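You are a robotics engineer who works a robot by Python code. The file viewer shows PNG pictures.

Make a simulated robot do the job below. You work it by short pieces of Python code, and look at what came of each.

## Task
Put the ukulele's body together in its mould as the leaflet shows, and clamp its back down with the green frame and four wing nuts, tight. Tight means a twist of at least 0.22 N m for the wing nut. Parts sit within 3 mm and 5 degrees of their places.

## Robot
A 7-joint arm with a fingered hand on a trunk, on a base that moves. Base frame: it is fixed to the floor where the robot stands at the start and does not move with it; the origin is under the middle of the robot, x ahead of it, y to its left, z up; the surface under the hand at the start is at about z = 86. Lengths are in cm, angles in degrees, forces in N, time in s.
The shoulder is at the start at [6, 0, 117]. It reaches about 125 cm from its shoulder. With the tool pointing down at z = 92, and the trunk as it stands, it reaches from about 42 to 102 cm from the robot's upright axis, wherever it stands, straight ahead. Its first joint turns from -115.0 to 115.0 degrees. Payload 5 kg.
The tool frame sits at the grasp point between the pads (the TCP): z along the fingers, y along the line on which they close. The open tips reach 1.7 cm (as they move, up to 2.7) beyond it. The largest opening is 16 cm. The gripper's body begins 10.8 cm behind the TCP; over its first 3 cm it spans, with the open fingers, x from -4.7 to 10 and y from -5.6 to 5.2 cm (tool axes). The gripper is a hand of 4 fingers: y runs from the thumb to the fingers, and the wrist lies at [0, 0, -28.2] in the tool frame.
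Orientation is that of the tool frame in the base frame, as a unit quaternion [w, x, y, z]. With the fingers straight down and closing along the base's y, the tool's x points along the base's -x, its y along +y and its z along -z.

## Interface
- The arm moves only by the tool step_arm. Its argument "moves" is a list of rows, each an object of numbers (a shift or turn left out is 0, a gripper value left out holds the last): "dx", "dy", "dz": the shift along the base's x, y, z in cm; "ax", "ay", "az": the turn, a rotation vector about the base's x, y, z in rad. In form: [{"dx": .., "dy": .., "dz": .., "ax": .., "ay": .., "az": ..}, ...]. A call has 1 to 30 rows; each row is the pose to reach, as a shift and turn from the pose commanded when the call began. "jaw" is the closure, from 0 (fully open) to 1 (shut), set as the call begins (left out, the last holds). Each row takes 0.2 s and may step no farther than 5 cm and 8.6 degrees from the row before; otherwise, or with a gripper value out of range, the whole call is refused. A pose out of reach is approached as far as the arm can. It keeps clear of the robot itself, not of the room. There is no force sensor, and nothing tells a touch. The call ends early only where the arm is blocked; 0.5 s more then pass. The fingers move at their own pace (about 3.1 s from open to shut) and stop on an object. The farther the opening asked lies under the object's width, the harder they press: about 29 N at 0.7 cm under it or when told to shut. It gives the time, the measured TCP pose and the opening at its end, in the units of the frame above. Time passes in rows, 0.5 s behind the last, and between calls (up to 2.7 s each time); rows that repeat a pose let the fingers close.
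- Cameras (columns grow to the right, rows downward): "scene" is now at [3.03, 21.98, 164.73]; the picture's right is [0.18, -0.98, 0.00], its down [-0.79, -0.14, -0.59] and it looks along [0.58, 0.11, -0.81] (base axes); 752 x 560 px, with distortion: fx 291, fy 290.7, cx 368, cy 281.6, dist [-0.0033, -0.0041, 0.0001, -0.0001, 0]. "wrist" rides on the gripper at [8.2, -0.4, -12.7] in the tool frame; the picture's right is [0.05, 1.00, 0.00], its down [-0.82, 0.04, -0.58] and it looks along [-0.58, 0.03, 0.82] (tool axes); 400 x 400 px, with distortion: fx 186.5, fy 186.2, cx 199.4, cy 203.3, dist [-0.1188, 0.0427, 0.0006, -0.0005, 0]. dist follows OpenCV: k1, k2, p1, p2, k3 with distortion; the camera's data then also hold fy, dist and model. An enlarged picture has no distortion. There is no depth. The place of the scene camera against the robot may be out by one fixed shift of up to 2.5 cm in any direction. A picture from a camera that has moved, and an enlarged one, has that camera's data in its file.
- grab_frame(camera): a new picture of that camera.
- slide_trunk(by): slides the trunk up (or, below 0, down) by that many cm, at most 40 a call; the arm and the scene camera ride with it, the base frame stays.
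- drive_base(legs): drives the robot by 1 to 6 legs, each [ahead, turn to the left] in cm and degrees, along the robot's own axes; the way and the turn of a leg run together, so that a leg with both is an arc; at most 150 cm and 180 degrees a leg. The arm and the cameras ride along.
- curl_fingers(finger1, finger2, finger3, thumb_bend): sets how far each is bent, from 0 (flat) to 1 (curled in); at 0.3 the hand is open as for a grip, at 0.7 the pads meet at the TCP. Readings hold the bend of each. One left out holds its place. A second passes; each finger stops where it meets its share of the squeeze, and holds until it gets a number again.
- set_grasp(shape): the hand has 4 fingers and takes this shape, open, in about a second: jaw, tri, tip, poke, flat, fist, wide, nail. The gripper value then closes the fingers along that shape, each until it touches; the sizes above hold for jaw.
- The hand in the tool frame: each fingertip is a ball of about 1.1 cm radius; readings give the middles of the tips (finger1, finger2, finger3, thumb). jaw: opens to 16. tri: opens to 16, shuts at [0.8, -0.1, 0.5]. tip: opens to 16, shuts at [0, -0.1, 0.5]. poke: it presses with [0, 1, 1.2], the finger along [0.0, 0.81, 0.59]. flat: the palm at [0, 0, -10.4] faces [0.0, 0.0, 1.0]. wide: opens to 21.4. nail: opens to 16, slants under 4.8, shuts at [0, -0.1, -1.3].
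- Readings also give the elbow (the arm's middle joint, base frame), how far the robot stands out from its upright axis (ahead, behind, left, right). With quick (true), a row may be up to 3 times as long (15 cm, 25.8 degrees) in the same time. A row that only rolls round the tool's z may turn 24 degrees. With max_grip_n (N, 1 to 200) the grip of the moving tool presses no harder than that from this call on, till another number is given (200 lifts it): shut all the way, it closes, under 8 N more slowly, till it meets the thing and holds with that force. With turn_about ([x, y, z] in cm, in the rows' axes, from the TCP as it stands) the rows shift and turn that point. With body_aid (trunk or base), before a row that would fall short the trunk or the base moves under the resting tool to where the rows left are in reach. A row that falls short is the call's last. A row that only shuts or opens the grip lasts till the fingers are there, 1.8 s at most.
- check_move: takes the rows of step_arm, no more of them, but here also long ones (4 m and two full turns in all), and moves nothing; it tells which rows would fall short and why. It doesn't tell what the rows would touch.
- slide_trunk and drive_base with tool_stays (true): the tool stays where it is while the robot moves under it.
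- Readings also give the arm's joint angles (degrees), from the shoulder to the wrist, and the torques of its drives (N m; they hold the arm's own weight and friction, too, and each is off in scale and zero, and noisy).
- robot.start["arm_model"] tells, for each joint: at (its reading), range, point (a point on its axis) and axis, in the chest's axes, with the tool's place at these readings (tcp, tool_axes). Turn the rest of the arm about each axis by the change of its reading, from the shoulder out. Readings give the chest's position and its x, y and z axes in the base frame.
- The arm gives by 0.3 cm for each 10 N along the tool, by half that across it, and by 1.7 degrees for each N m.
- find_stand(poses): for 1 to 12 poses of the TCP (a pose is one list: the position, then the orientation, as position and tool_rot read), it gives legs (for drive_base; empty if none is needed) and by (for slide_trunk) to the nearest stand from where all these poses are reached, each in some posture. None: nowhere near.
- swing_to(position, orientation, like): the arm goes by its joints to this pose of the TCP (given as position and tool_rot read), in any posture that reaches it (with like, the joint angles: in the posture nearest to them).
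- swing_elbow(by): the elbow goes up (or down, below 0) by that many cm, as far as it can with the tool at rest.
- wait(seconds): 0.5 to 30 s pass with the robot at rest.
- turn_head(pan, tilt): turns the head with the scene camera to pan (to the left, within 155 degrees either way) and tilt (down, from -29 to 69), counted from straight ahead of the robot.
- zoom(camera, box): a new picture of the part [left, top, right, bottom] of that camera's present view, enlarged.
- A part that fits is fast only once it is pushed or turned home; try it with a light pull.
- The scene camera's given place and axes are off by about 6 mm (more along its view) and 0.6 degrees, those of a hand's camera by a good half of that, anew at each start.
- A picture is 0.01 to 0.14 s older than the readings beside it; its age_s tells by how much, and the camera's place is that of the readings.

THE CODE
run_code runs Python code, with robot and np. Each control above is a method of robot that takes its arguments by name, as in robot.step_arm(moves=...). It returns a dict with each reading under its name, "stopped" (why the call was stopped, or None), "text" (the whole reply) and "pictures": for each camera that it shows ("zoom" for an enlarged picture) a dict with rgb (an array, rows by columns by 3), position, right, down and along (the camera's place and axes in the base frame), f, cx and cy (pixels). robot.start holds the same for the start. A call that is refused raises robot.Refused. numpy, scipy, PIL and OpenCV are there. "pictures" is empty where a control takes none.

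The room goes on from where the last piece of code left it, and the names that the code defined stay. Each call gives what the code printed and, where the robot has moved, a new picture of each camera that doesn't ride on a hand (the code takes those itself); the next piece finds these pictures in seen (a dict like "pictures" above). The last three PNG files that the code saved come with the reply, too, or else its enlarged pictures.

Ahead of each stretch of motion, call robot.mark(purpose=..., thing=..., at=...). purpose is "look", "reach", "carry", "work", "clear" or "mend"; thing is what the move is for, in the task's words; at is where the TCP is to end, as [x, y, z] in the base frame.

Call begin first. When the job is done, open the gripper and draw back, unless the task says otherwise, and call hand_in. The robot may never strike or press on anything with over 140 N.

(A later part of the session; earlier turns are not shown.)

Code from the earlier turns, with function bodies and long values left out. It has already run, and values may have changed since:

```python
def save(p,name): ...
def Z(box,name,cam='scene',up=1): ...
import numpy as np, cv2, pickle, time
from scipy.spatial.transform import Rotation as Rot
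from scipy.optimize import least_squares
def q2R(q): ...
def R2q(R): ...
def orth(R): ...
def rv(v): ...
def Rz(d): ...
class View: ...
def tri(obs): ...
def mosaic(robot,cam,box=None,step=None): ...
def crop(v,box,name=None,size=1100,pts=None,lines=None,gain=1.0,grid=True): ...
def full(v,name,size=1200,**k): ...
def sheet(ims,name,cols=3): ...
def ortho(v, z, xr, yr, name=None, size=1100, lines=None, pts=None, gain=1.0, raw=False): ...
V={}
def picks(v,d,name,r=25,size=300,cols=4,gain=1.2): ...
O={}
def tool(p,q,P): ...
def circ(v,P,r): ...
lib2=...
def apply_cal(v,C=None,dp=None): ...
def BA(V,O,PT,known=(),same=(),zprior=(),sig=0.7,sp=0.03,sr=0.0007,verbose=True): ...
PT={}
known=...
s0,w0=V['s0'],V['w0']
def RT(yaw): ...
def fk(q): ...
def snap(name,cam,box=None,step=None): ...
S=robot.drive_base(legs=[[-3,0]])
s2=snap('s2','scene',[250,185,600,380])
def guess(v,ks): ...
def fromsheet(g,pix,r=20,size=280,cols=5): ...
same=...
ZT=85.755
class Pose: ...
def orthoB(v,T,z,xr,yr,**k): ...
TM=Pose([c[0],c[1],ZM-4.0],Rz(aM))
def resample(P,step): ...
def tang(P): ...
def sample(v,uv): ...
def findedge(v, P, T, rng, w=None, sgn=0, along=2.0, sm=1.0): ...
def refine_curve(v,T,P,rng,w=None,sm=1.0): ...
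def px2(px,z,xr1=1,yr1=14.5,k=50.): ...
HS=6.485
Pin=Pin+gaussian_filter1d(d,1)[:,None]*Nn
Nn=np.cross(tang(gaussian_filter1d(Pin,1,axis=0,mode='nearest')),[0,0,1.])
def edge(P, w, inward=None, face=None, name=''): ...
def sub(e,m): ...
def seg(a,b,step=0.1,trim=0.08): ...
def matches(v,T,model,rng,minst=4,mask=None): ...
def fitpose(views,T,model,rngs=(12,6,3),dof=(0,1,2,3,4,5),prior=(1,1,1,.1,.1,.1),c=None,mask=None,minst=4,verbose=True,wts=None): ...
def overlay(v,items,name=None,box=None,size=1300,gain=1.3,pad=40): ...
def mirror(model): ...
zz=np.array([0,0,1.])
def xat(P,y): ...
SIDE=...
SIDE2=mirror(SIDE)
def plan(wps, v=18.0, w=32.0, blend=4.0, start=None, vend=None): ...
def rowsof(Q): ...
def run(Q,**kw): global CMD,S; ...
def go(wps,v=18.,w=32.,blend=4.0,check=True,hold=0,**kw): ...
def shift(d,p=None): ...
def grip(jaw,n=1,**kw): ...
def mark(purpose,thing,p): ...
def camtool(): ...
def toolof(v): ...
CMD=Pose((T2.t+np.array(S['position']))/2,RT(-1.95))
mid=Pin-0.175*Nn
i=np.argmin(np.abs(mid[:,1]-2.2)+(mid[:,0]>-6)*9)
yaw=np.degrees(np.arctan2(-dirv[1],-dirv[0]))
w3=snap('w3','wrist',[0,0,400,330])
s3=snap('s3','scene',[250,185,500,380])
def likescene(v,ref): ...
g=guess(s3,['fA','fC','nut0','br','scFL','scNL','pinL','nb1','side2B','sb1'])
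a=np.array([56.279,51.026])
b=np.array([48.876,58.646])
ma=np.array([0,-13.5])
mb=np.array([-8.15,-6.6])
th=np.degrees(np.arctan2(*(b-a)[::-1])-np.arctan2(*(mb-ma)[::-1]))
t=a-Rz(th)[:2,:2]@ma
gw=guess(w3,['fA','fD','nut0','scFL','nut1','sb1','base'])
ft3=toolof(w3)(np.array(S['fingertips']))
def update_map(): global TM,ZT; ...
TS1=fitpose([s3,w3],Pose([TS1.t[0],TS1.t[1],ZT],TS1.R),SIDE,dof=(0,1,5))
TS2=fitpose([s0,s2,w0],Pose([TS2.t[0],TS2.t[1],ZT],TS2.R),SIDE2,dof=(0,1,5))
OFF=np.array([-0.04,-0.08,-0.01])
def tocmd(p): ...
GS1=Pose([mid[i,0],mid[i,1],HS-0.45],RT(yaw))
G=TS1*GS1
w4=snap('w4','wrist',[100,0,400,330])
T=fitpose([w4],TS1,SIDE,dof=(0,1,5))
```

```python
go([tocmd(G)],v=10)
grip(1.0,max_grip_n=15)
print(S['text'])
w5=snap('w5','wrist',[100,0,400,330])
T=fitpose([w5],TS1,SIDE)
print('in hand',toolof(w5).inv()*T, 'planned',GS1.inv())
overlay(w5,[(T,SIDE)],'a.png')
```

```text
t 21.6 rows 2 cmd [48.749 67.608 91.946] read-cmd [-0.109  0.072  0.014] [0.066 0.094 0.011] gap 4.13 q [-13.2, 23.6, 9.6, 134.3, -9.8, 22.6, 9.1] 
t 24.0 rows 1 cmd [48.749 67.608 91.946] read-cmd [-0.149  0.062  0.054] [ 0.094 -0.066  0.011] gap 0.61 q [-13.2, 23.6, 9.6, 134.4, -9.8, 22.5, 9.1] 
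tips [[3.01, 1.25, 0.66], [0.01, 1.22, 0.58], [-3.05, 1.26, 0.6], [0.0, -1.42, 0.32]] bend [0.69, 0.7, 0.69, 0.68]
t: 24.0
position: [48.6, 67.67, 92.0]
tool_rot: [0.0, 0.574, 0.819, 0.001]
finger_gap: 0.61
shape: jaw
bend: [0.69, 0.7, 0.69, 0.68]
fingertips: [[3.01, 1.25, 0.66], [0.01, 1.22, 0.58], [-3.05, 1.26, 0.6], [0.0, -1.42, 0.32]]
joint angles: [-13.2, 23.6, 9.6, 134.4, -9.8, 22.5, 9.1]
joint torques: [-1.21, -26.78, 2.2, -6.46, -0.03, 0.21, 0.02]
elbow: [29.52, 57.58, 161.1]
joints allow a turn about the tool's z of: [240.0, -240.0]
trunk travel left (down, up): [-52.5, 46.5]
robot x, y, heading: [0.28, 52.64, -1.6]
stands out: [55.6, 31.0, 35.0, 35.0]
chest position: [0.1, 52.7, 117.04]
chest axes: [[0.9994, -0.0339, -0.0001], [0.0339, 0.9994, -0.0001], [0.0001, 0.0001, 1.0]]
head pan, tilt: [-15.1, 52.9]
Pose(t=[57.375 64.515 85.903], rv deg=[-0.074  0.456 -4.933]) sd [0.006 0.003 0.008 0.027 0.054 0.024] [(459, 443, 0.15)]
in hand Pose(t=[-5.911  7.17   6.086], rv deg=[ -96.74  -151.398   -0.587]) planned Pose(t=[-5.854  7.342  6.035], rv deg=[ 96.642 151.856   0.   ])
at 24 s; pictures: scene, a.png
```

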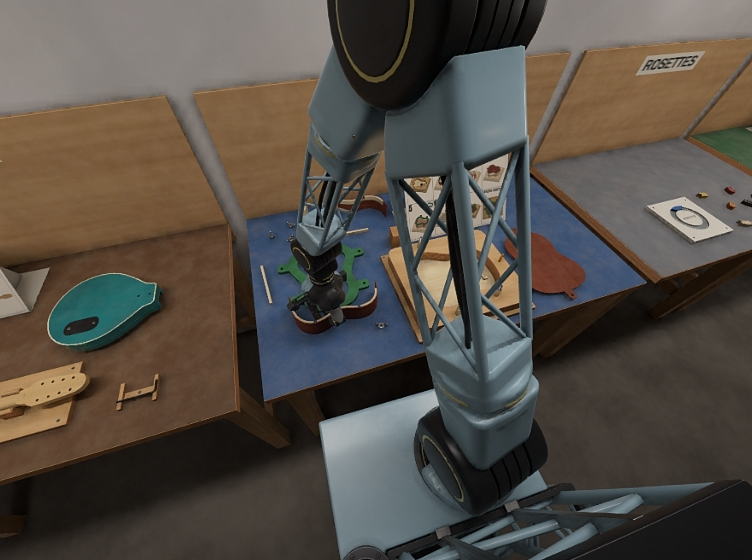

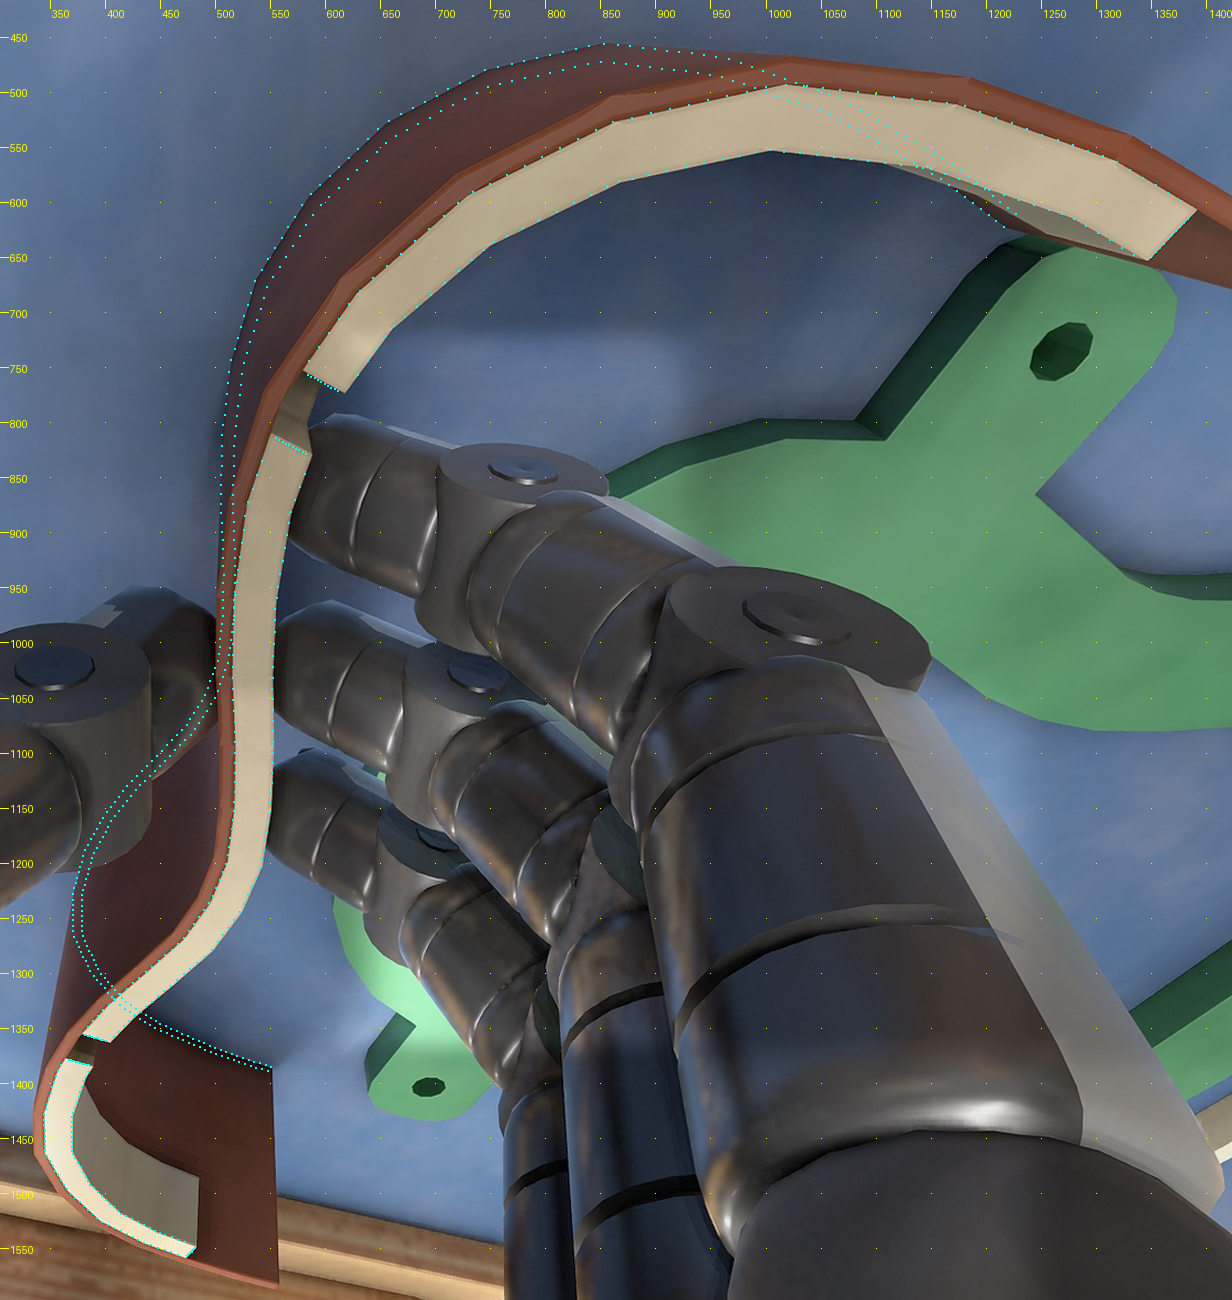

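```python
H1=toolof(w5).inv()*T
Pout=Pin+0.255*Nn
SIDE[2]=edge(Pout-HS*zz,[0,.3,.7],-zz,face=Nn); SIDE2=mirror(SIDE)
Prim=(Pin+0.352*Nn)*[1,1,0]+[0,0,4.0]; ZF=0.25
th=np.linspace(0,2*np.pi,90,endpoint=False); Cn=np.stack([np.cos(th),np.sin(th),0*th],1)
for z in (0.1,0.2,0.25,0.3):
  out=[]
  for v in (s0,w0):
    P=Cn*2.95+[0,-5,z]; d,N,st=refine_curve(v,TM,P,5,w=[.3,.4,.3]); Q=P+d[:,None]*N
    x=least_squares(lambda x:np.linalg.norm(Q[:,:2]-x[:2],axis=1)-x[2],[0,-5,3]).x; out.append(x)
  print(z,out)
for nm,a,b in [('top near',(-16,-14,4),(-16,14,4)),('top far',(16,-5,4),(16,5,4)),('top left',(-12,18.4,4),(12,18.4,4)),('top right',(-12,-18.4,4),(12,-18.4,4)),('base near',(-17.5,-19,0),(-17.5,19,0)),('base left',(-17,20,0),(15,20,0)),('base right',(-17,-20,0),(15,-20,0))]:
    for v in (s0,w0,s3):
        P=seg(a,b,0.5); d,N,st=refine_curve(v,TM,P,5); m=st>3
        if m.sum()>10: print(nm,np.percentile((P+d[:,None]*N)[m][:,0 if a[0]==b[0] else 1],[20,50,80]))
```

```text
0.1 [array([-0.059, -5.003,  2.981]), array([ 0.005, -4.976,  2.98 ])]
0.2 [array([-0.122, -5.001,  2.978]), array([ 0.006, -4.936,  2.972])]
0.25 [array([-0.153, -4.999,  2.976]), array([ 0.006, -4.916,  2.969])]
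0.3 [array([-0.184, -4.998,  2.974]), array([ 0.007, -4.896,  2.965])]
top near [-16.187 -16.184 -16.178]
top near [-16.147 -16.144 -16.128]
top far [16.149 16.152 16.156]
top far [16.153 16.156 16.157]
top far [16.121 16.123 16.126]
top left [18.436 18.441 18.446]
top left [18.432 18.436 18.439]
top left [18.498 18.502 18.505]
top right [-18.47  -18.468 -18.463]
top right [-18.466 -18.465 -18.463]
base near [-17.535 -17.528 -17.523]
base near [-17.495 -17.49  -17.477]
base left [19.923 19.926 19.942]
base left [19.923 19.929 19.933]
base left [20.015 20.031 20.037]
base right [-19.968 -19.964 -19.96 ]
at 24 s; pictures: none, as the robot has not moved
```

```python
ZF=0.02
def both(f): return [f(np.array([1,1,1.])),f(np.array([-1,1,1.]))]
RIM=both(lambda M: edge(Prim*M,[0,.3,.7],Nn*M,face=-Nn*M))+both(lambda M: edge(Prim*M,[0,.3,.7],None,face=Nn*M))
FLOOR=both(lambda M: edge(Prim*M*[1,1,0]+[0,0,ZF],[0,.4,.6],-Nn*M,face=-Nn*M))
HOLE=[edge(Cn*2.98+[0,-5,ZF],[.3,.4,.3],Cn)]
OUT=[edge(seg((-16.17,-15,4),(-16.17,15,4),0.4),[.5,.5,0],[1,0,0]),edge(seg((16.155,-15,4),(16.155,15,4),0.4),[.7,.3,0],[-1,0,0]),
     edge(seg((-13,18.45,4),(13,18.45,4),0.4),[.5,.5,0],[0,-1,0]),edge(seg((-13,-18.46,4),(13,-18.46,4),0.4),[.5,.5,0],[0,1,0]),
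     edge(seg((-17.52,-19.5,0),(-17.52,19.5,0),0.4),[.7,.3,0],[1,0,0]),edge(seg((-17,19.94,0),(17,19.94,0),0.4),[.7,.3,0],[0,-1,0])]
MOULD=RIM+FLOOR+HOLE+OUT
for v in (s0,w0): fitpose([v],TM,MOULD,rngs=(4,3))
def register(v,model=None,T=None,rngs=(12,6,3),prior=(.15,.15,.15,.003,.003,.003),**k):
    T=T or TM; Tf=fitpose([v],T,model or MOULD,rngs=rngs,prior=prior,c=T.inv()(v.pos),**k); C=T*Tf.inv()
    p0=v.pos.copy(); v.pos=C(v.pos); v.R=v.R@C.R.T
    print('  cam corr',v.pos-p0,np.degrees(Rot.from_matrix(C.R).as_rotvec()))
    if v.cam=='wrist': t=toolof(v); print('  tool-cmd',t.t-CMD.t,np.degrees(Rot.from_matrix(t.R@CMD.R.T).as_rotvec()))
OFF=np.array([-0.07,0.02,0.0])
tgt=TM*Pose([0.3,0,4+1.5],np.eye(3))*H1.inv(); print(tgt)
mark('carry','near side of the body',shift([-0.3,0,-5.5],tgt))
a=shift([0,0,105.5-CMD.t[2]]); b=Pose([tgt.t[0],tgt.t[1],105.5],tgt.R)
go([a,tocmd(b),tocmd(tgt)],v=18,blend=4)
w6=snap('w6','wrist',[60,0,400,330]); s6=snap('s6','scene',[350,200,580,380]); likescene(s6,s2)
full(w6,'a.png',1300); full(s6,'b.png',1300)
```

```text
Pose(t=[52.312 24.708 87.695], rv deg=[-0.056 -0.02   0.218]) sd [0.01  0.003 0.015 0.043 0.028 0.022] [(1191, 1115, 0.11)]
Pose(t=[52.333 24.703 87.663], rv deg=[-0.037 -0.11   0.275]) sd [0.005 0.004 0.009 0.054 0.075 0.03 ] [(965, 833, 0.26)]
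Pose(t=[43.563 27.013 99.224], rv deg=[ 96.404 151.613   0.588])
t 28.2 rows 19 cmd [43.633 26.993 99.224] read-cmd [-0.113  0.087  0.006] [0.029 0.103 0.064] gap 0.56 q [25.6, 14.9, -7.4, 133.0, 4.2, 32.0, -63.4]
at 28 s; pictures: scene, a.png, b.png
```

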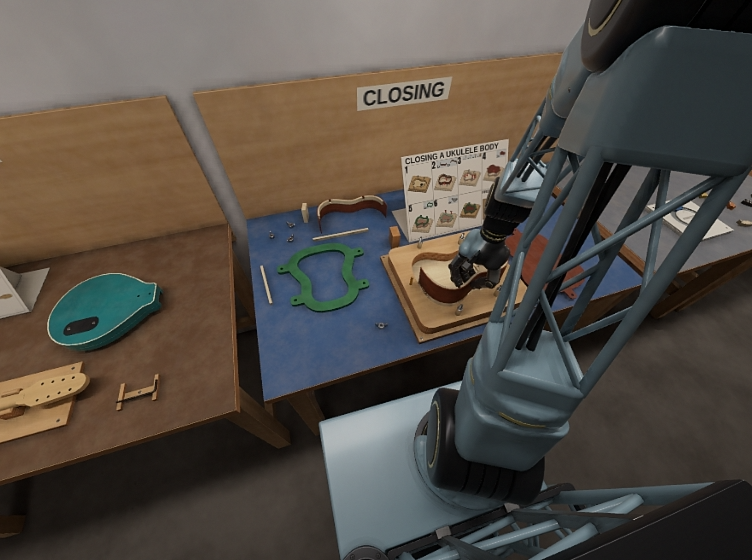

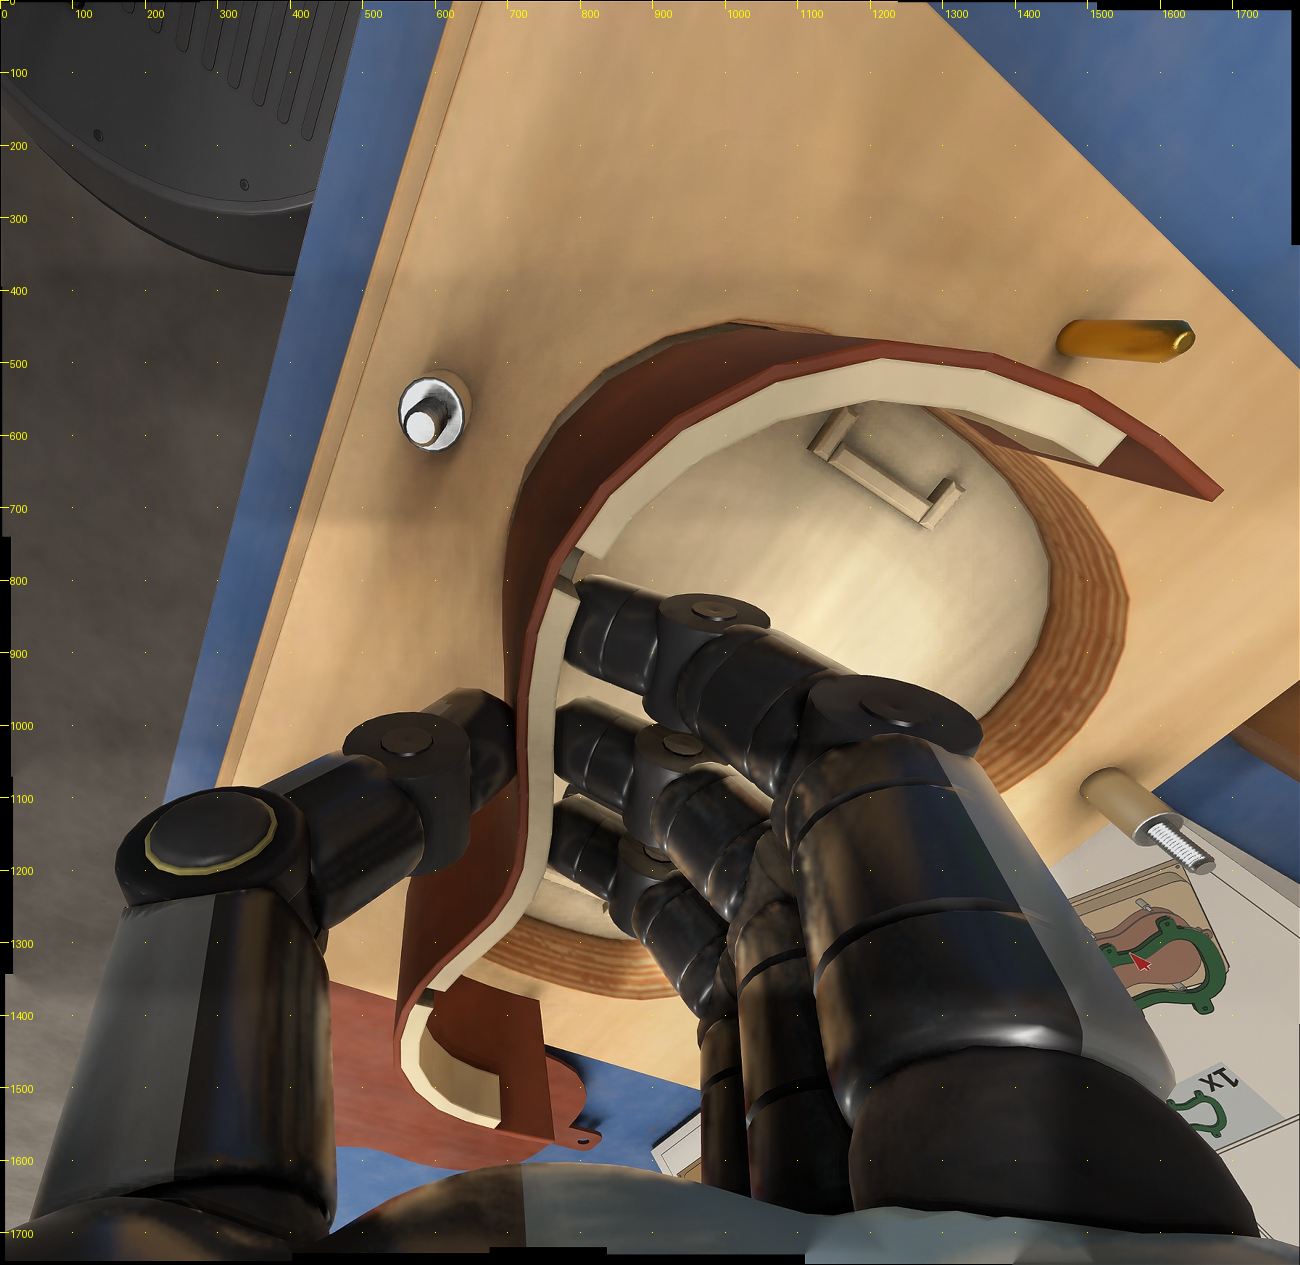

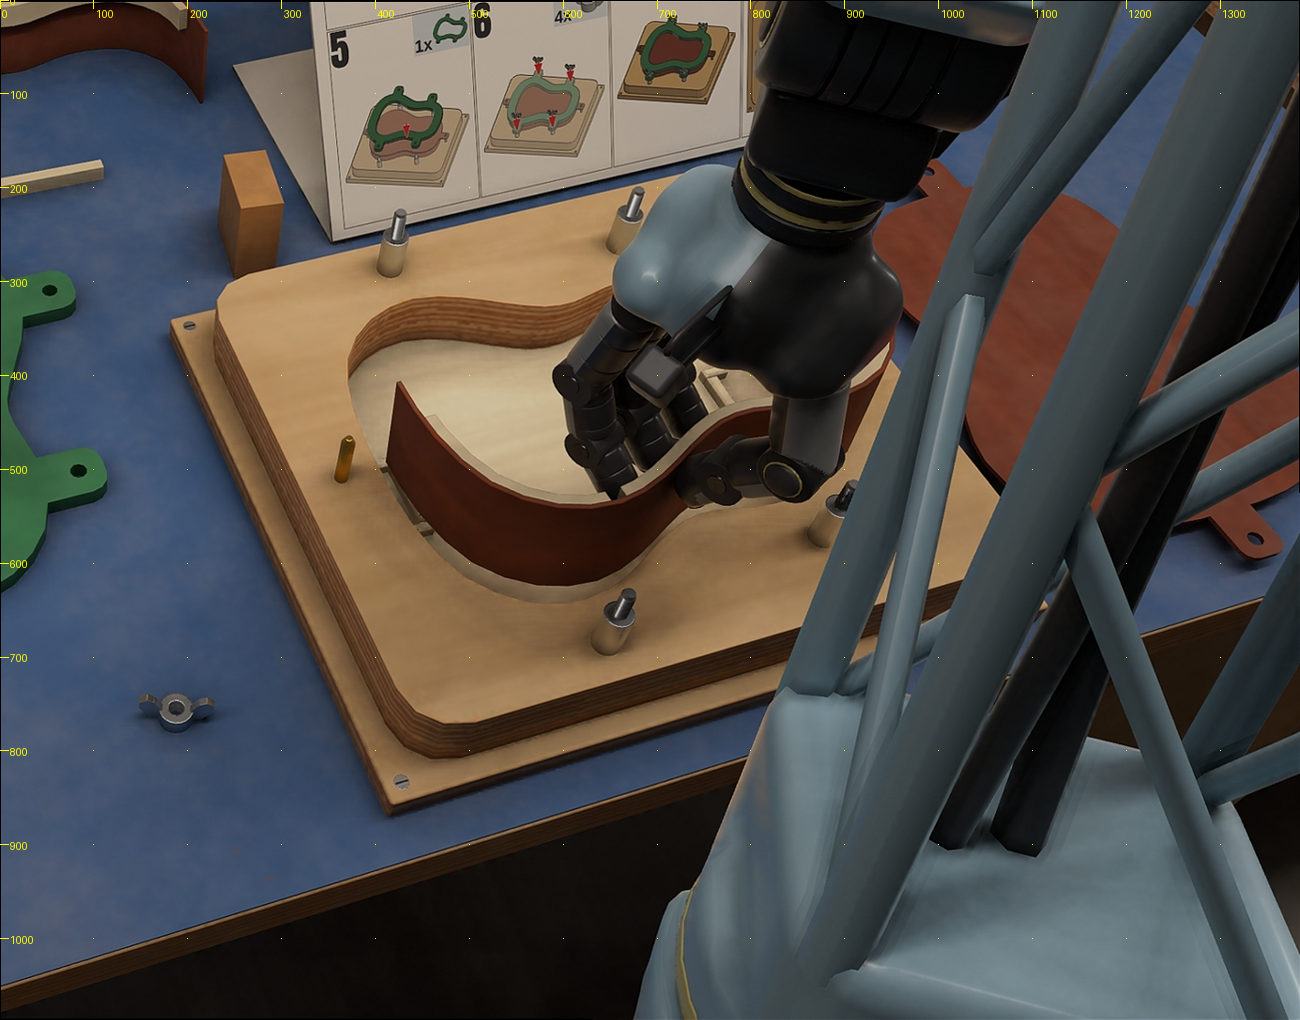

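```python
Ts=fitpose([w6],toolof(w6)*H1,SIDE); H1b=toolof(w6).inv()*Ts; print('in hand',H1b,H1)
register(w6); register(s6)
Ts=fitpose([w6],toolof(w6)*H1b,SIDE,rngs=(4,3)); print('wrist rel',TM.inv()*Ts)
Tq=fitpose([s6],Ts,SIDE,rngs=(6,3),dof=(0,1,5)); print('scene rel',TM.inv()*Tq)
Tq=fitpose([s6,w6],Ts,SIDE,rngs=(4,3)); print('both rel',TM.inv()*Tq)
def cyl(v,T,c,r,z0,z1,w=None,step=0.1):
    e=T.inv()(v.pos)[:2]-c; D=np.linalg.norm(e); a=np.arctan2(e[1],e[0]); b=np.arccos(min(r/D,1)); out=[]
    for s in (-1,1):
        n=np.array([np.cos(a+s*b),np.sin(a+s*b),0]); p=np.array([c[0],c[1],0])+r*n
        out.append(edge(seg(p+[0,0,z0],p+[0,0,z1],step,0),w,None))
    return out
def ring(c,r,z,w=None,n=30,inw=None):
    th=np.linspace(0,2*np.pi,n,endpoint=False); C=np.stack([np.cos(th),np.sin(th),0*th],1); return edge(C*r+[c[0],c[1],z],w,None if inw is None else inw*C)
STUD=dict(FL=(14,7),NL=(-14,7),FR=(11.5,-7.48),NR=(-11.5,-7.48))
def posts(v):
    m=[]
    for c in STUD.values(): m+=[ring(c,0.8,6.78),ring(c,0.3,8.85,n=16)]
    for c in ((0,16.02),(0,-16.02)): m+=cyl(v,TM,np.array(c),0.35,4.3,7.0)
    return m
overlay(w6,[(Ts,SIDE),(TM,MOULD+posts(w6))],'a.png',size=1500); overlay(s6,[(Ts,SIDE),(TM,MOULD+posts(s6))],'b.png',size=1500)
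```

```text
Pose(t=[52.14  24.52  92.633], rv deg=[-1.62   4.269  0.05 ]) sd [0.007 0.004 0.008 0.029 0.052 0.025] [(467, 430, 0.16)]
in hand Pose(t=[-5.905  6.743  6.676], rv deg=[ -95.182 -149.23    -6.075]) Pose(t=[-5.911  7.17   6.086], rv deg=[ -96.74  -151.398   -0.587])
Pose(t=[52.286 24.661 87.57 ], rv deg=[-0.085 -0.27   0.217]) sd [0.02  0.017 0.018 0.034 0.046 0.03 ] [(469, 416, 0.32)]
  cam corr [0.138 0.008 0.214] [0.084 0.27  0.038]
  tool-cmd [-0.051  0.044  0.231] [ 0.085  0.467 -0.073]
Pose(t=[52.325 24.777 87.689], rv deg=[-0.013  0.084  0.232]) sd [0.048 0.064 0.074 0.042 0.039 0.029] [(685, 643, 0.16)]
  cam corr [-0.143 -0.099 -0.041] [ 0.013 -0.084  0.022]
Pose(t=[52.191 24.566 92.772], rv deg=[-1.537  4.539  0.095]) sd [0.007 0.004 0.008 0.03  0.052 0.024] [(467, 431, 0.16)]
wrist rel Pose(t=[-0.123 -0.148  5.063], rv deg=[-1.527  4.543 -0.159])
Pose(t=[52.116 24.591 92.772], rv deg=[-1.536  4.54   0.07 ]) sd [0.006 0.008 0.    0.    0.    0.06 ] [(331, 303, 0.36)]
scene rel Pose(t=[-0.199 -0.123  5.063], rv deg=[-1.526  4.543 -0.184])
Pose(t=[52.191 24.547 92.738], rv deg=[-1.697  4.518  0.076]) sd [0.006 0.005 0.008 0.032 0.052 0.023] [(329, 214, 0.63), (470, 393, 0.29)]
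both rel Pose(t=[-0.124 -0.167  5.03 ], rv deg=[-1.687  4.522 -0.178])
at 28 s; pictures: a.png, b.png
```

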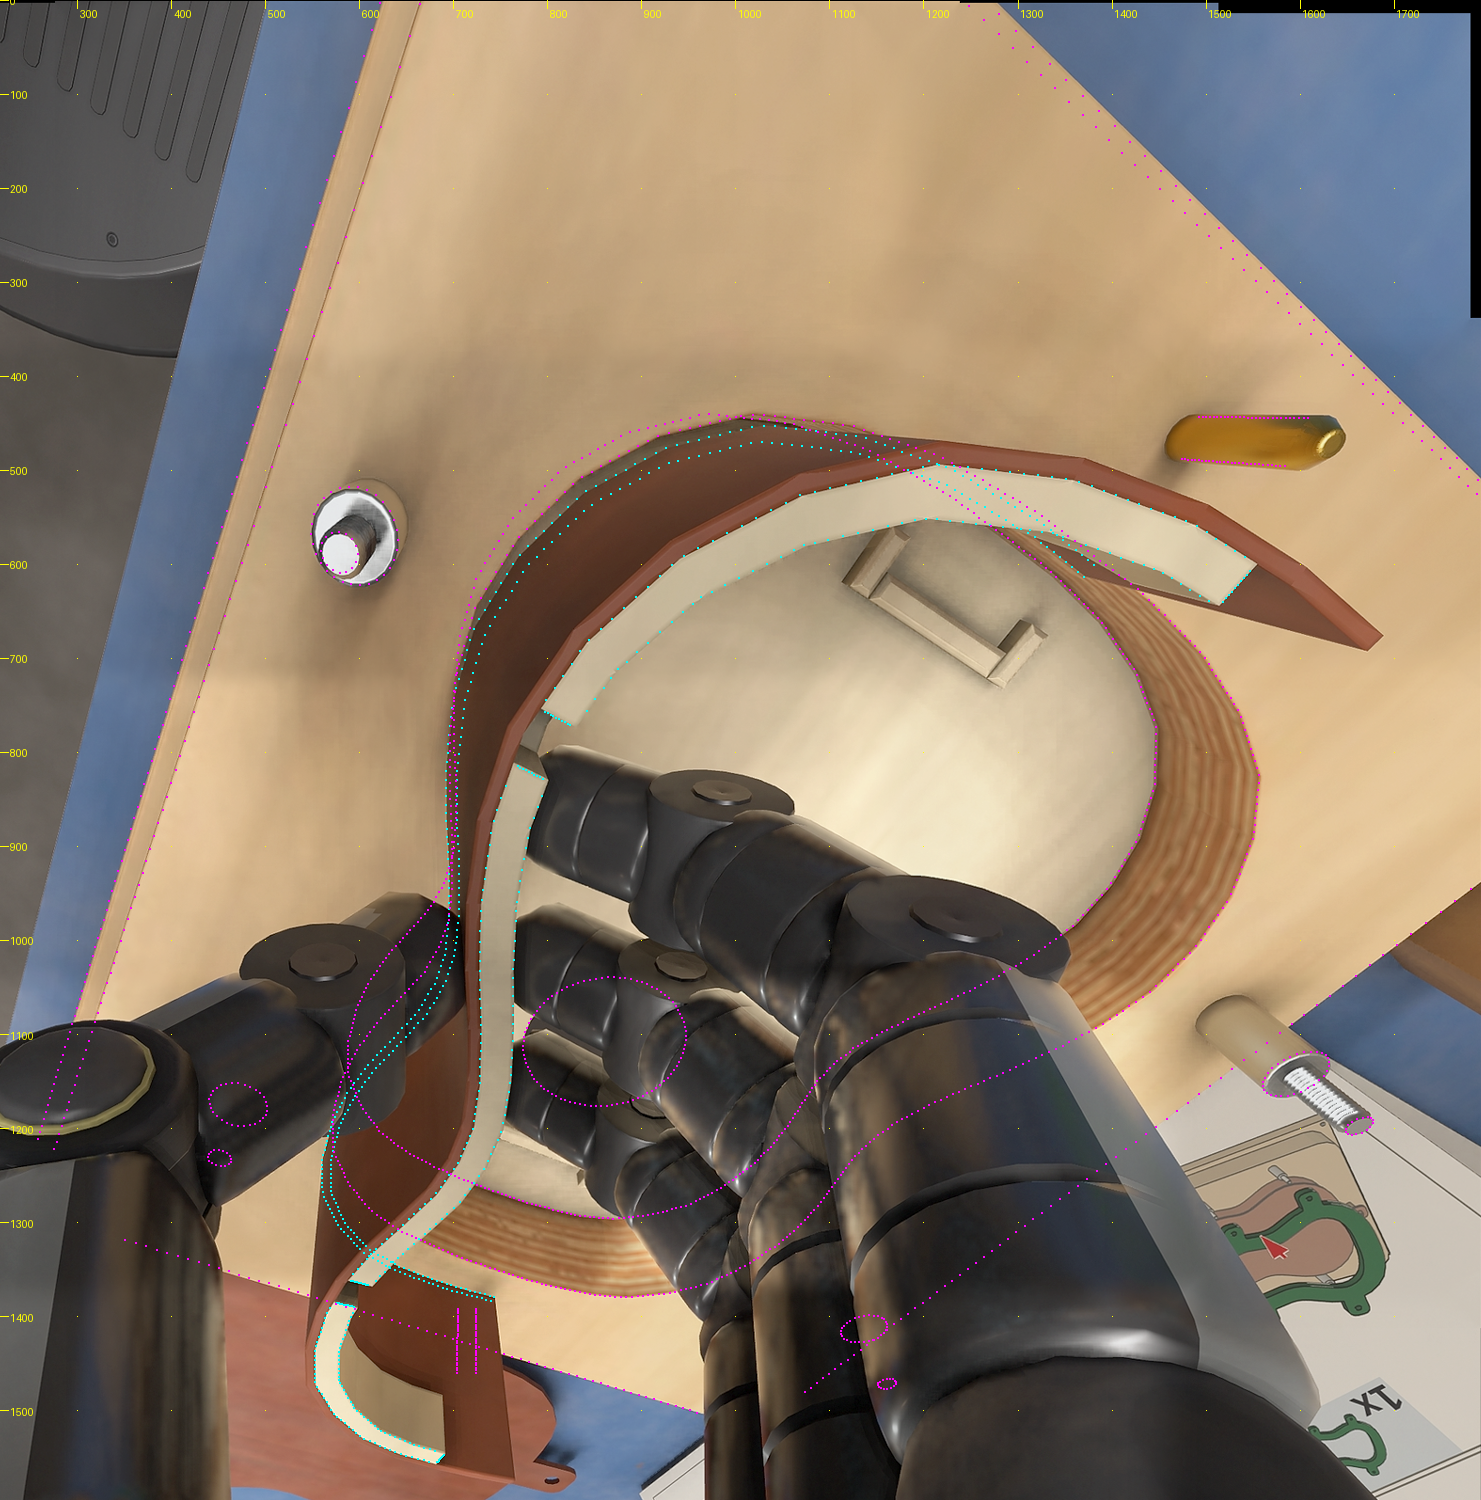

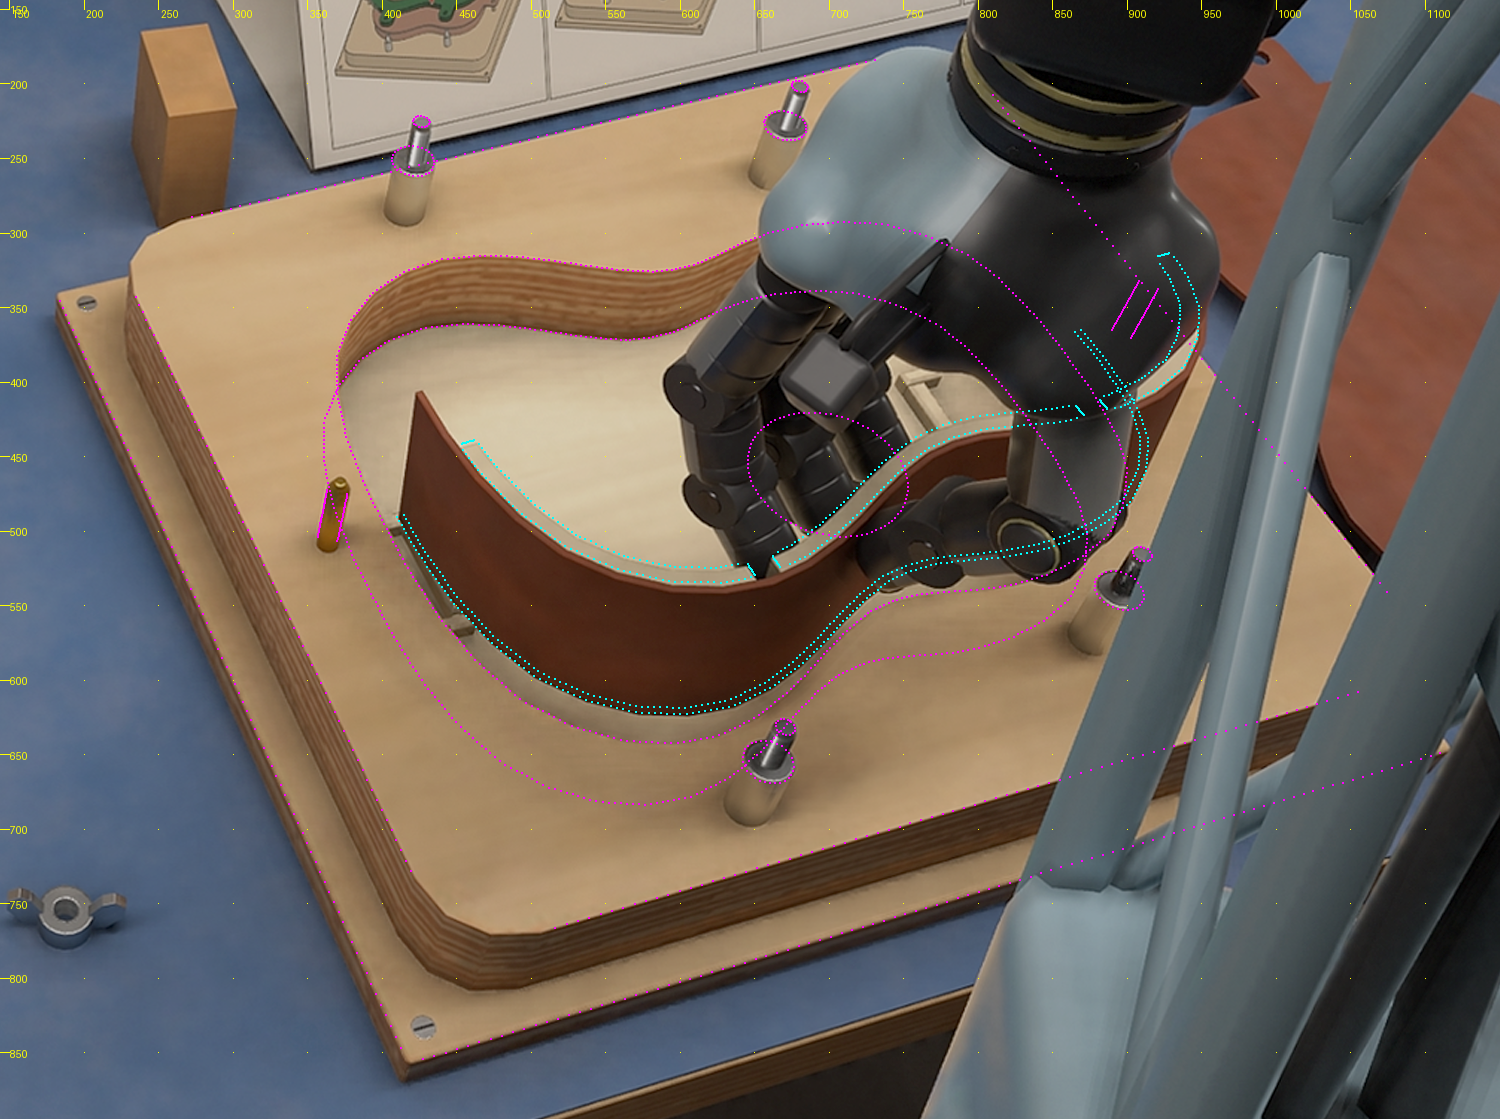

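```python
PT['kNL']=TM([-14,7,6.78]); PT['sNL']=TM([-14,7,8.85])
gw=guess(w6,['sNL','sFL','pinL','cTN','cTF','kFL','kNL','bkF']); picks(w6,gw,'a.png',r=40,size=280,cols=5)
g=guess(s6,['sNL','sNR','sFL','sFR','pinL','scFL','scNL','fA','fC','nut0','bkN','nb1','nb2','nb3','nb4','leaf','br','kFL','kNL','side2B']); picks(s6,g,'b.png',r=20,size=280,cols=5)
```

```text
at 28 s; pictures: a.png, b.png
```

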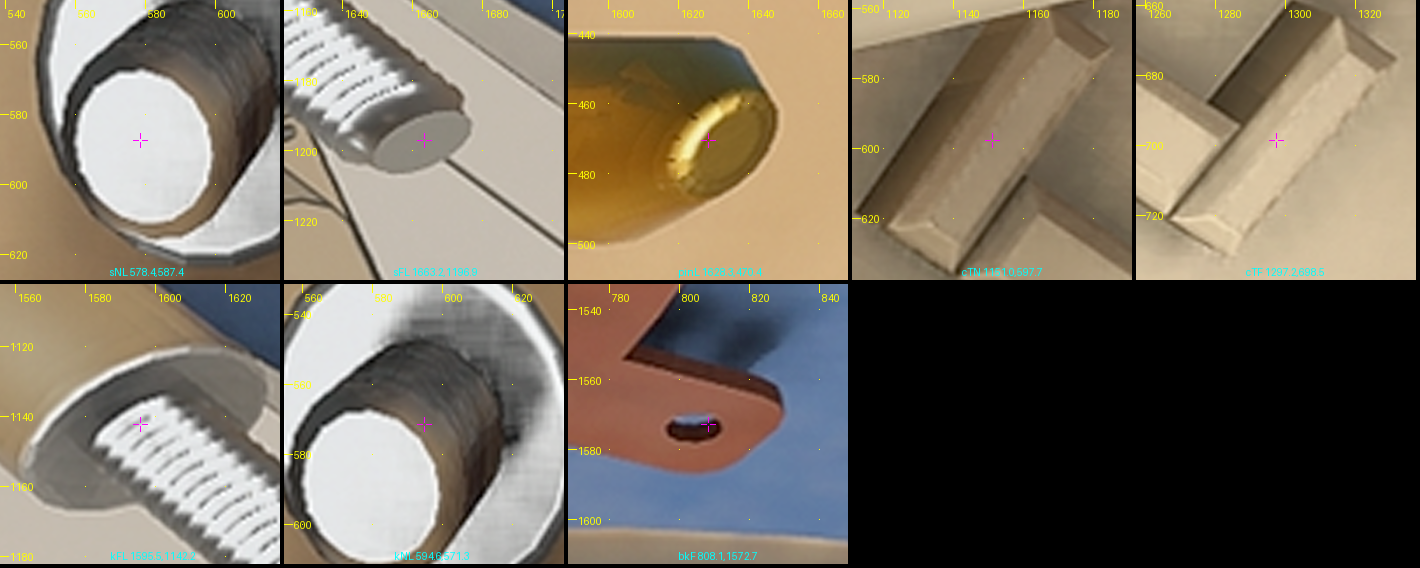

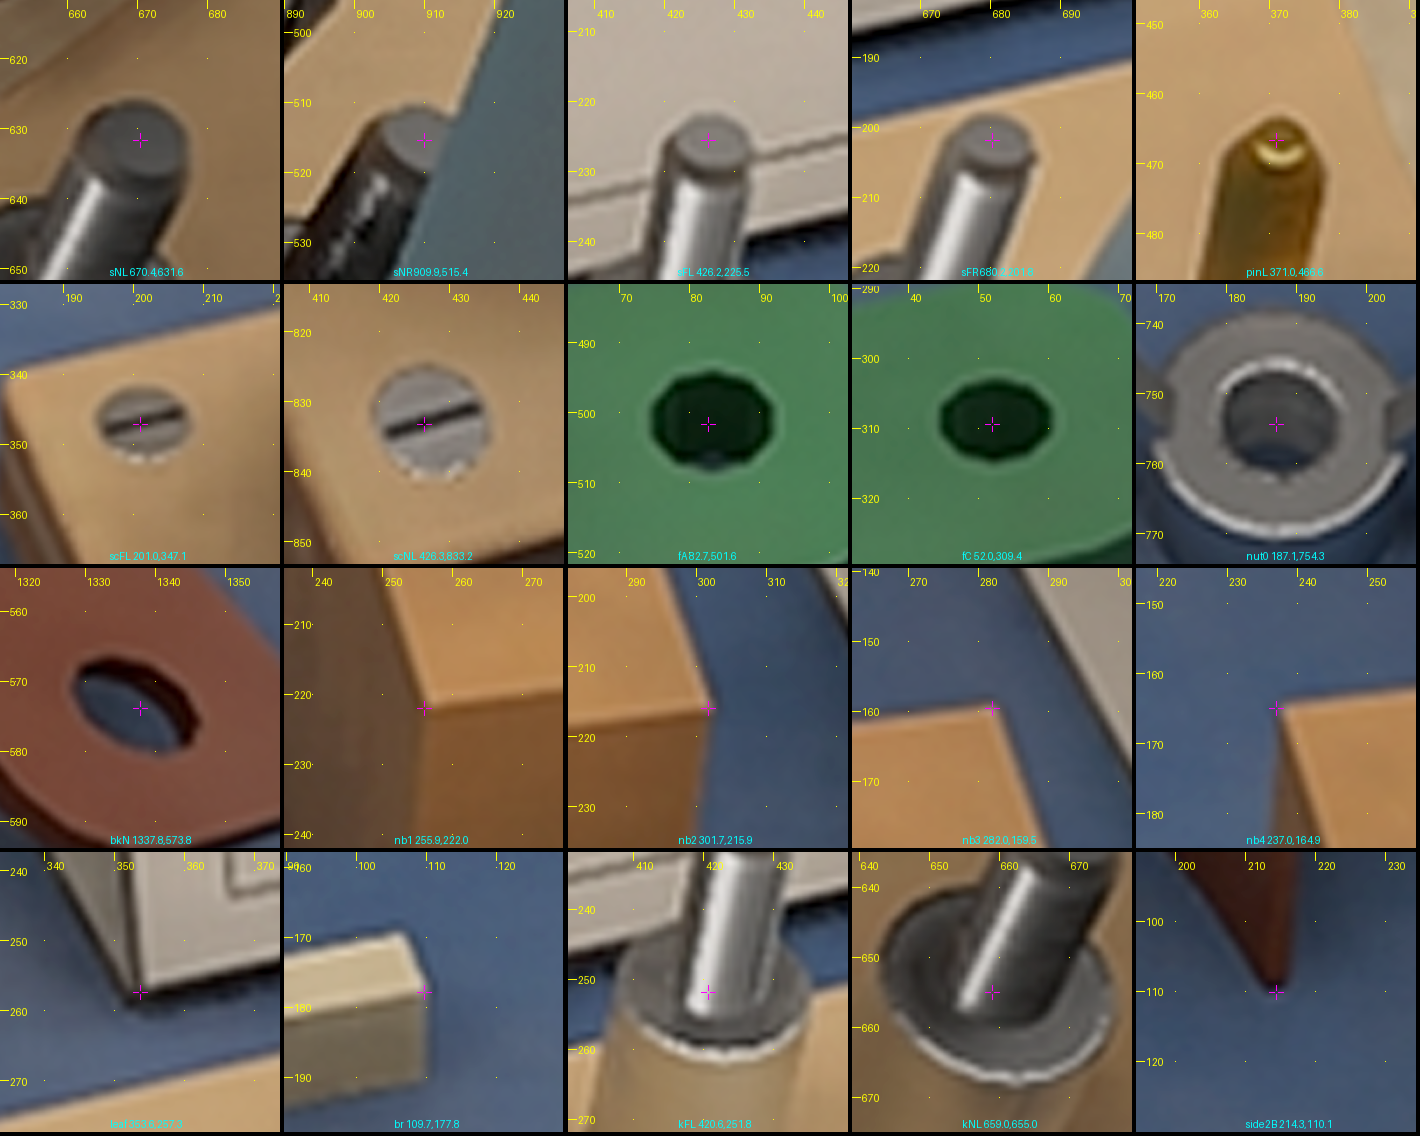

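```python
O['w6']=fromsheet(gw,dict(sNL=(143,146),sFL=(422,141),pinL=(728,142),cTN=(996,140),cTF=(1283,140),kFL=(143,429),bkF=(693,429)),r=40)
O['s6']=fromsheet(g,dict(sNL=(137,134),sFL=(709,137),sFR=(995,137),pinL=(1278,136),scFL=(143,421),scNL=(431,419),fA=(712,421),fC=(996,420),nut0=(1281,421),bkN=(135,706),nb1=(425,707),nb2=(710,707),nb3=(994,702),nb4=(1282,707),leaf=(142,989),br=(427,992),kFL=(713,988),side2B=(1276,992)))
w6.loose=2.5; s6.loose=5; same.append(['bkN','bkF'])
exec(lib2.replace("CAL=dict(wt=np.zeros(3),wr=np.zeros(3),st=np.zeros(3),sr=np.zeros(3),wf=0.,sf=0.)","").replace("[C['wf']/0.004,C['sf']/0.004]","[C['wf']/0.001,C['sf']/0.001]"))
sd=BA(V,O,PT,known,same,[('sideB',86,0.3)]); update_map()
t=toolof(w6); print('tool-cmd',t.t-CMD.t,np.degrees(Rot.from_matrix(t.R@CMD.R.T).as_rotvec()))
for k in ['sFL','sFR','sNL','sNR','cTF','cTN','cNF','cNN','pinL','pinR','kFL','scFL','scNL','scNR','bFL']: print(k,TM.inv()(PT[k]))
Ts=fitpose([w6],toolof(w6)*H1b,SIDE,rngs=(4,3)); print('wrist rel',TM.inv()*Ts)
Tq=fitpose([s6],Ts,SIDE,rngs=(6,3),dof=(0,1,5)); print('scene rel',TM.inv()*Tq)
Tq=fitpose([s6,w6],Ts,SIDE,rngs=(4,3)); print('both rel',TM.inv()*Tq)
for v in (s0,w0,w6,s6):
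    print([ (np.round(np.median(((v.proj(TM(m[0]))-m[1])*m[2]).sum(1)),1) if len(m[0])>8 else None) for m in [matches(v,TM,[e],5) for e in MOULD]])
```

```text
cost 20.807987660085203 n 245
{'wt': array([-0.07 , -0.122, -0.333]), 'wr': array([ 0.003, -0.004, -0.003]), 'st': array([ 0.78 , -0.394,  0.555]), 'sr': array([ 0.003, -0.008, -0.001]), 'wf': np.float64(-0.0), 'sf': np.float64(-0.0003)}
sd [0.068 0.075 0.107 0.001 0.001 0.001 0.135 0.118 0.156 0.002 0.002 0.002 0.001 0.001]
s0 [-0.015 -0.051  0.02 ] [-0.039  0.009 -0.018] rms 0.30 []
w0 [ 0.06   0.015 -0.057] [0.008 0.013 0.027] rms 0.34 []
s2 [ 0.036  0.107 -0.038] [ 0.03  -0.026  0.002] rms 0.33 []
w2 [-0.039 -0.023  0.081] [-0.042 -0.021 -0.079] rms 0.30 []
w1 [-0.025 -0.075 -0.051] [ 0.031  0.02  -0.066] rms 0.40 []
w3 [0.015 0.036 0.005] [-0.005 -0.013  0.046] rms 0.42 []
w6 [0.021 0.015 0.025] [ 0.002 -0.037  0.052] rms 0.29 []
s6 [ 0.03   0.093 -0.035] [ 0.041 -0.027  0.012] rms 0.23 []
Pose(t=[52.295 24.714 87.707], rv deg=[0.    0.    0.244]) 0.025876363986327533 85.90061256156774
tool-cmd [-0.097  0.034  0.075] [ 0.003  0.159 -0.059]
sFL [14.004  7.007  8.834]
sFR [11.489 -7.486  8.839]
sNL [-13.985   7.014   8.838]
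sNR [-11.497  -7.479   8.841]
cTF [ 2.453 11.711  0.655]
cTN [-2.446 11.707  0.654]
cNF [  2.826 -10.408   0.658]
cNN [ -2.824 -10.404   0.652]
pinL [-0.007 16.041  7.632]
pinR [  0.007 -16.029   7.628]
kFL [14.     7.002  6.806]
scFL [16.494 18.99   0.019]
scNL [-16.491  19.001   0.026]
scNR [-16.499 -19.005   0.021]
bFL [13.976  6.968  3.995]
Pose(t=[52.182 24.57  92.695], rv deg=[-1.616  4.206  0.107]) sd [0.007 0.004 0.008 0.029 0.052 0.024] [(466, 430, 0.17)]
wrist rel Pose(t=[-0.113 -0.143  4.988], rv deg=[-1.607  4.209 -0.137])
Pose(t=[52.166 24.544 92.695], rv deg=[-1.615  4.206  0.072]) sd [0.006 0.007 0.    0.    0.    0.05 ] [(331, 312, 0.11)]
scene rel Pose(t=[-0.13  -0.169  4.988], rv deg=[-1.606  4.21  -0.172])
Pose(t=[52.18 24.57 92.7 ], rv deg=[-1.583  4.18   0.119]) sd [0.006 0.004 0.007 0.025 0.047 0.023] [(328, 309, 0.3), (468, 422, 0.2)]
both rel Pose(t=[-0.115 -0.143  4.993], rv deg=[-1.574  4.183 -0.124])
[np.float64(0.1), np.float64(-0.1), np.float64(-0.2), None, np.float64(1.5), np.float64(-0.3), np.float64(-0.1), np.float64(0.4), np.float64(-0.0), None, np.float64(-0.1), np.float64(0.3), np.float64(-0.2)]
[np.float64(0.4), np.float64(0.2), None, None, np.float64(2.6), np.float64(-0.4), np.float64(-0.3), None, np.float64(-0.1), np.float64(-0.3), np.float64(-0.2), None, np.float64(-0.1)]
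[np.float64(0.8), np.float64(-0.9), np.float64(-0.3), None, np.float64(0.6), np.float64(-0.8), np.float64(0.1), np.float64(-1.7), np.float64(0.3), np.float64(1.0), np.float64(0.5), np.float64(-3.5), None]
[None, np.float64(-0.3), np.float64(-0.5), np.float64(-0.3), None, np.float64(-0.3), np.float64(-0.6), np.float64(0.7), np.float64(0.2), np.float64(0.5), np.float64(0.1), np.float64(0.5), np.float64(1.3)]
at 28 s; pictures: none, as the robot has not moved
```

```python
def moveobj(cur,want): return want*cur.inv()*CMD
MOULD=RIM+HOLE+[OUT[i] for i in (1,2,3)]
def posts(v):
    m=[]
    for c in STUD.values(): m+=[ring(c,0.785,6.80),ring(c,0.3,8.84,n=20)]
    for c in ((0,16.035),(0,-16.03)): m+=cyl(v,TM,np.array(c),0.37,4.3,7.0)
    return m
want=TM*Pose([0.25,0,4.6],np.eye(3))
go([moveobj(Tq,want)],v=5,w=8,hold=1)
def look(n,wbox=[60,0,400,330],sbox=[375,215,540,365],model=None,scene=True):
    w=snap('w%d'%n,'wrist',wbox); 
    # start from the commanded pose, which is less noisy than the reading
    t=toolof(w); tt=Pose(CMD.t+OFF,CMD.R); C=Pose((t.t+2*tt.t)/3,Rot.from_matrix([t.R,tt.R]).mean().as_matrix())*camtool(); w.pos=C.t; w.R=C.R.T
    register(w,(model or MOULD)+posts(w),rngs=(10,5,3),prior=(.1,.1,.1,.002,.002,.002))
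    if not scene: return w
    s=snap('s%d'%n,'scene',sbox); likescene(s,s6); register(s,(model or MOULD)+[OUT[0],OUT[4],OUT[5]]+posts(s),rngs=(5,3),prior=(.03,.03,.03,.001,.001,.001))
    return w,s
OFF=np.array([-0.09,0.04,0.04])
w7,s7=look(7)
Ts=fitpose([w7],want,SIDE); print('wrist rel',TM.inv()*Ts)
Tq=fitpose([s7],Ts,SIDE,rngs=(6,3),dof=(0,1,5)); print('scene rel',TM.inv()*Tq)
Tq=fitpose([s7,w7],Ts,SIDE,rngs=(4,3)); print('both rel',TM.inv()*Tq)
overlay(w7,[(Tq,SIDE),(TM,MOULD+posts(w7))],'a.png',size=1300)
```

```text
t 29.8 rows 6 cmd [43.538 26.946 98.256] read-cmd [-0.108  0.164 -0.026] [-0.036  0.052 -0.121] gap 0.56 q [30.7, 14.9, -4.5, 135.0, 11.1, 28.0, -71.7] 
Pose(t=[52.331 24.781 87.64 ], rv deg=[ 0.128 -0.083  0.362]) sd [0.012 0.012 0.013 0.024 0.031 0.024] [(452, 354, 0.31)]
  cam corr [0.017 0.015 0.066] [-0.128  0.083 -0.118]
  tool-cmd [-0.106  0.007  0.124] [-0.114  0.199 -0.183]
Pose(t=[52.276 24.749 87.725], rv deg=[0.01  0.009 0.253]) sd [0.022 0.025 0.025 0.018 0.017 0.018] [(803, 682, 0.19)]
  cam corr [ 0.014 -0.014 -0.033] [-0.01  -0.009 -0.009]
Pose(t=[52.529 24.648 92.354], rv deg=[-0.163  0.071  0.049]) sd [0.006 0.004 0.008 0.028 0.051 0.025] [(467, 432, 0.17)]
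wrist rel Pose(t=[ 0.234 -0.067  4.647], rv deg=[-0.163  0.071 -0.195])
Pose(t=[52.517 24.596 92.354], rv deg=[-0.163  0.071 -0.067]) sd [0.008 0.009 0.    0.    0.    0.083] [(276, 265, 0.12)]
scene rel Pose(t=[ 0.222 -0.119  4.647], rv deg=[-0.163  0.071 -0.311])
Pose(t=[52.527 24.652 92.369], rv deg=[-0.086  0.04   0.083]) sd [0.006 0.004 0.008 0.027 0.047 0.024] [(278, 268, 0.33), (462, 423, 0.18)]
both rel Pose(t=[ 0.232 -0.063  4.662], rv deg=[-0.086  0.04  -0.161])
at 30 s; pictures: scene, a.png
```

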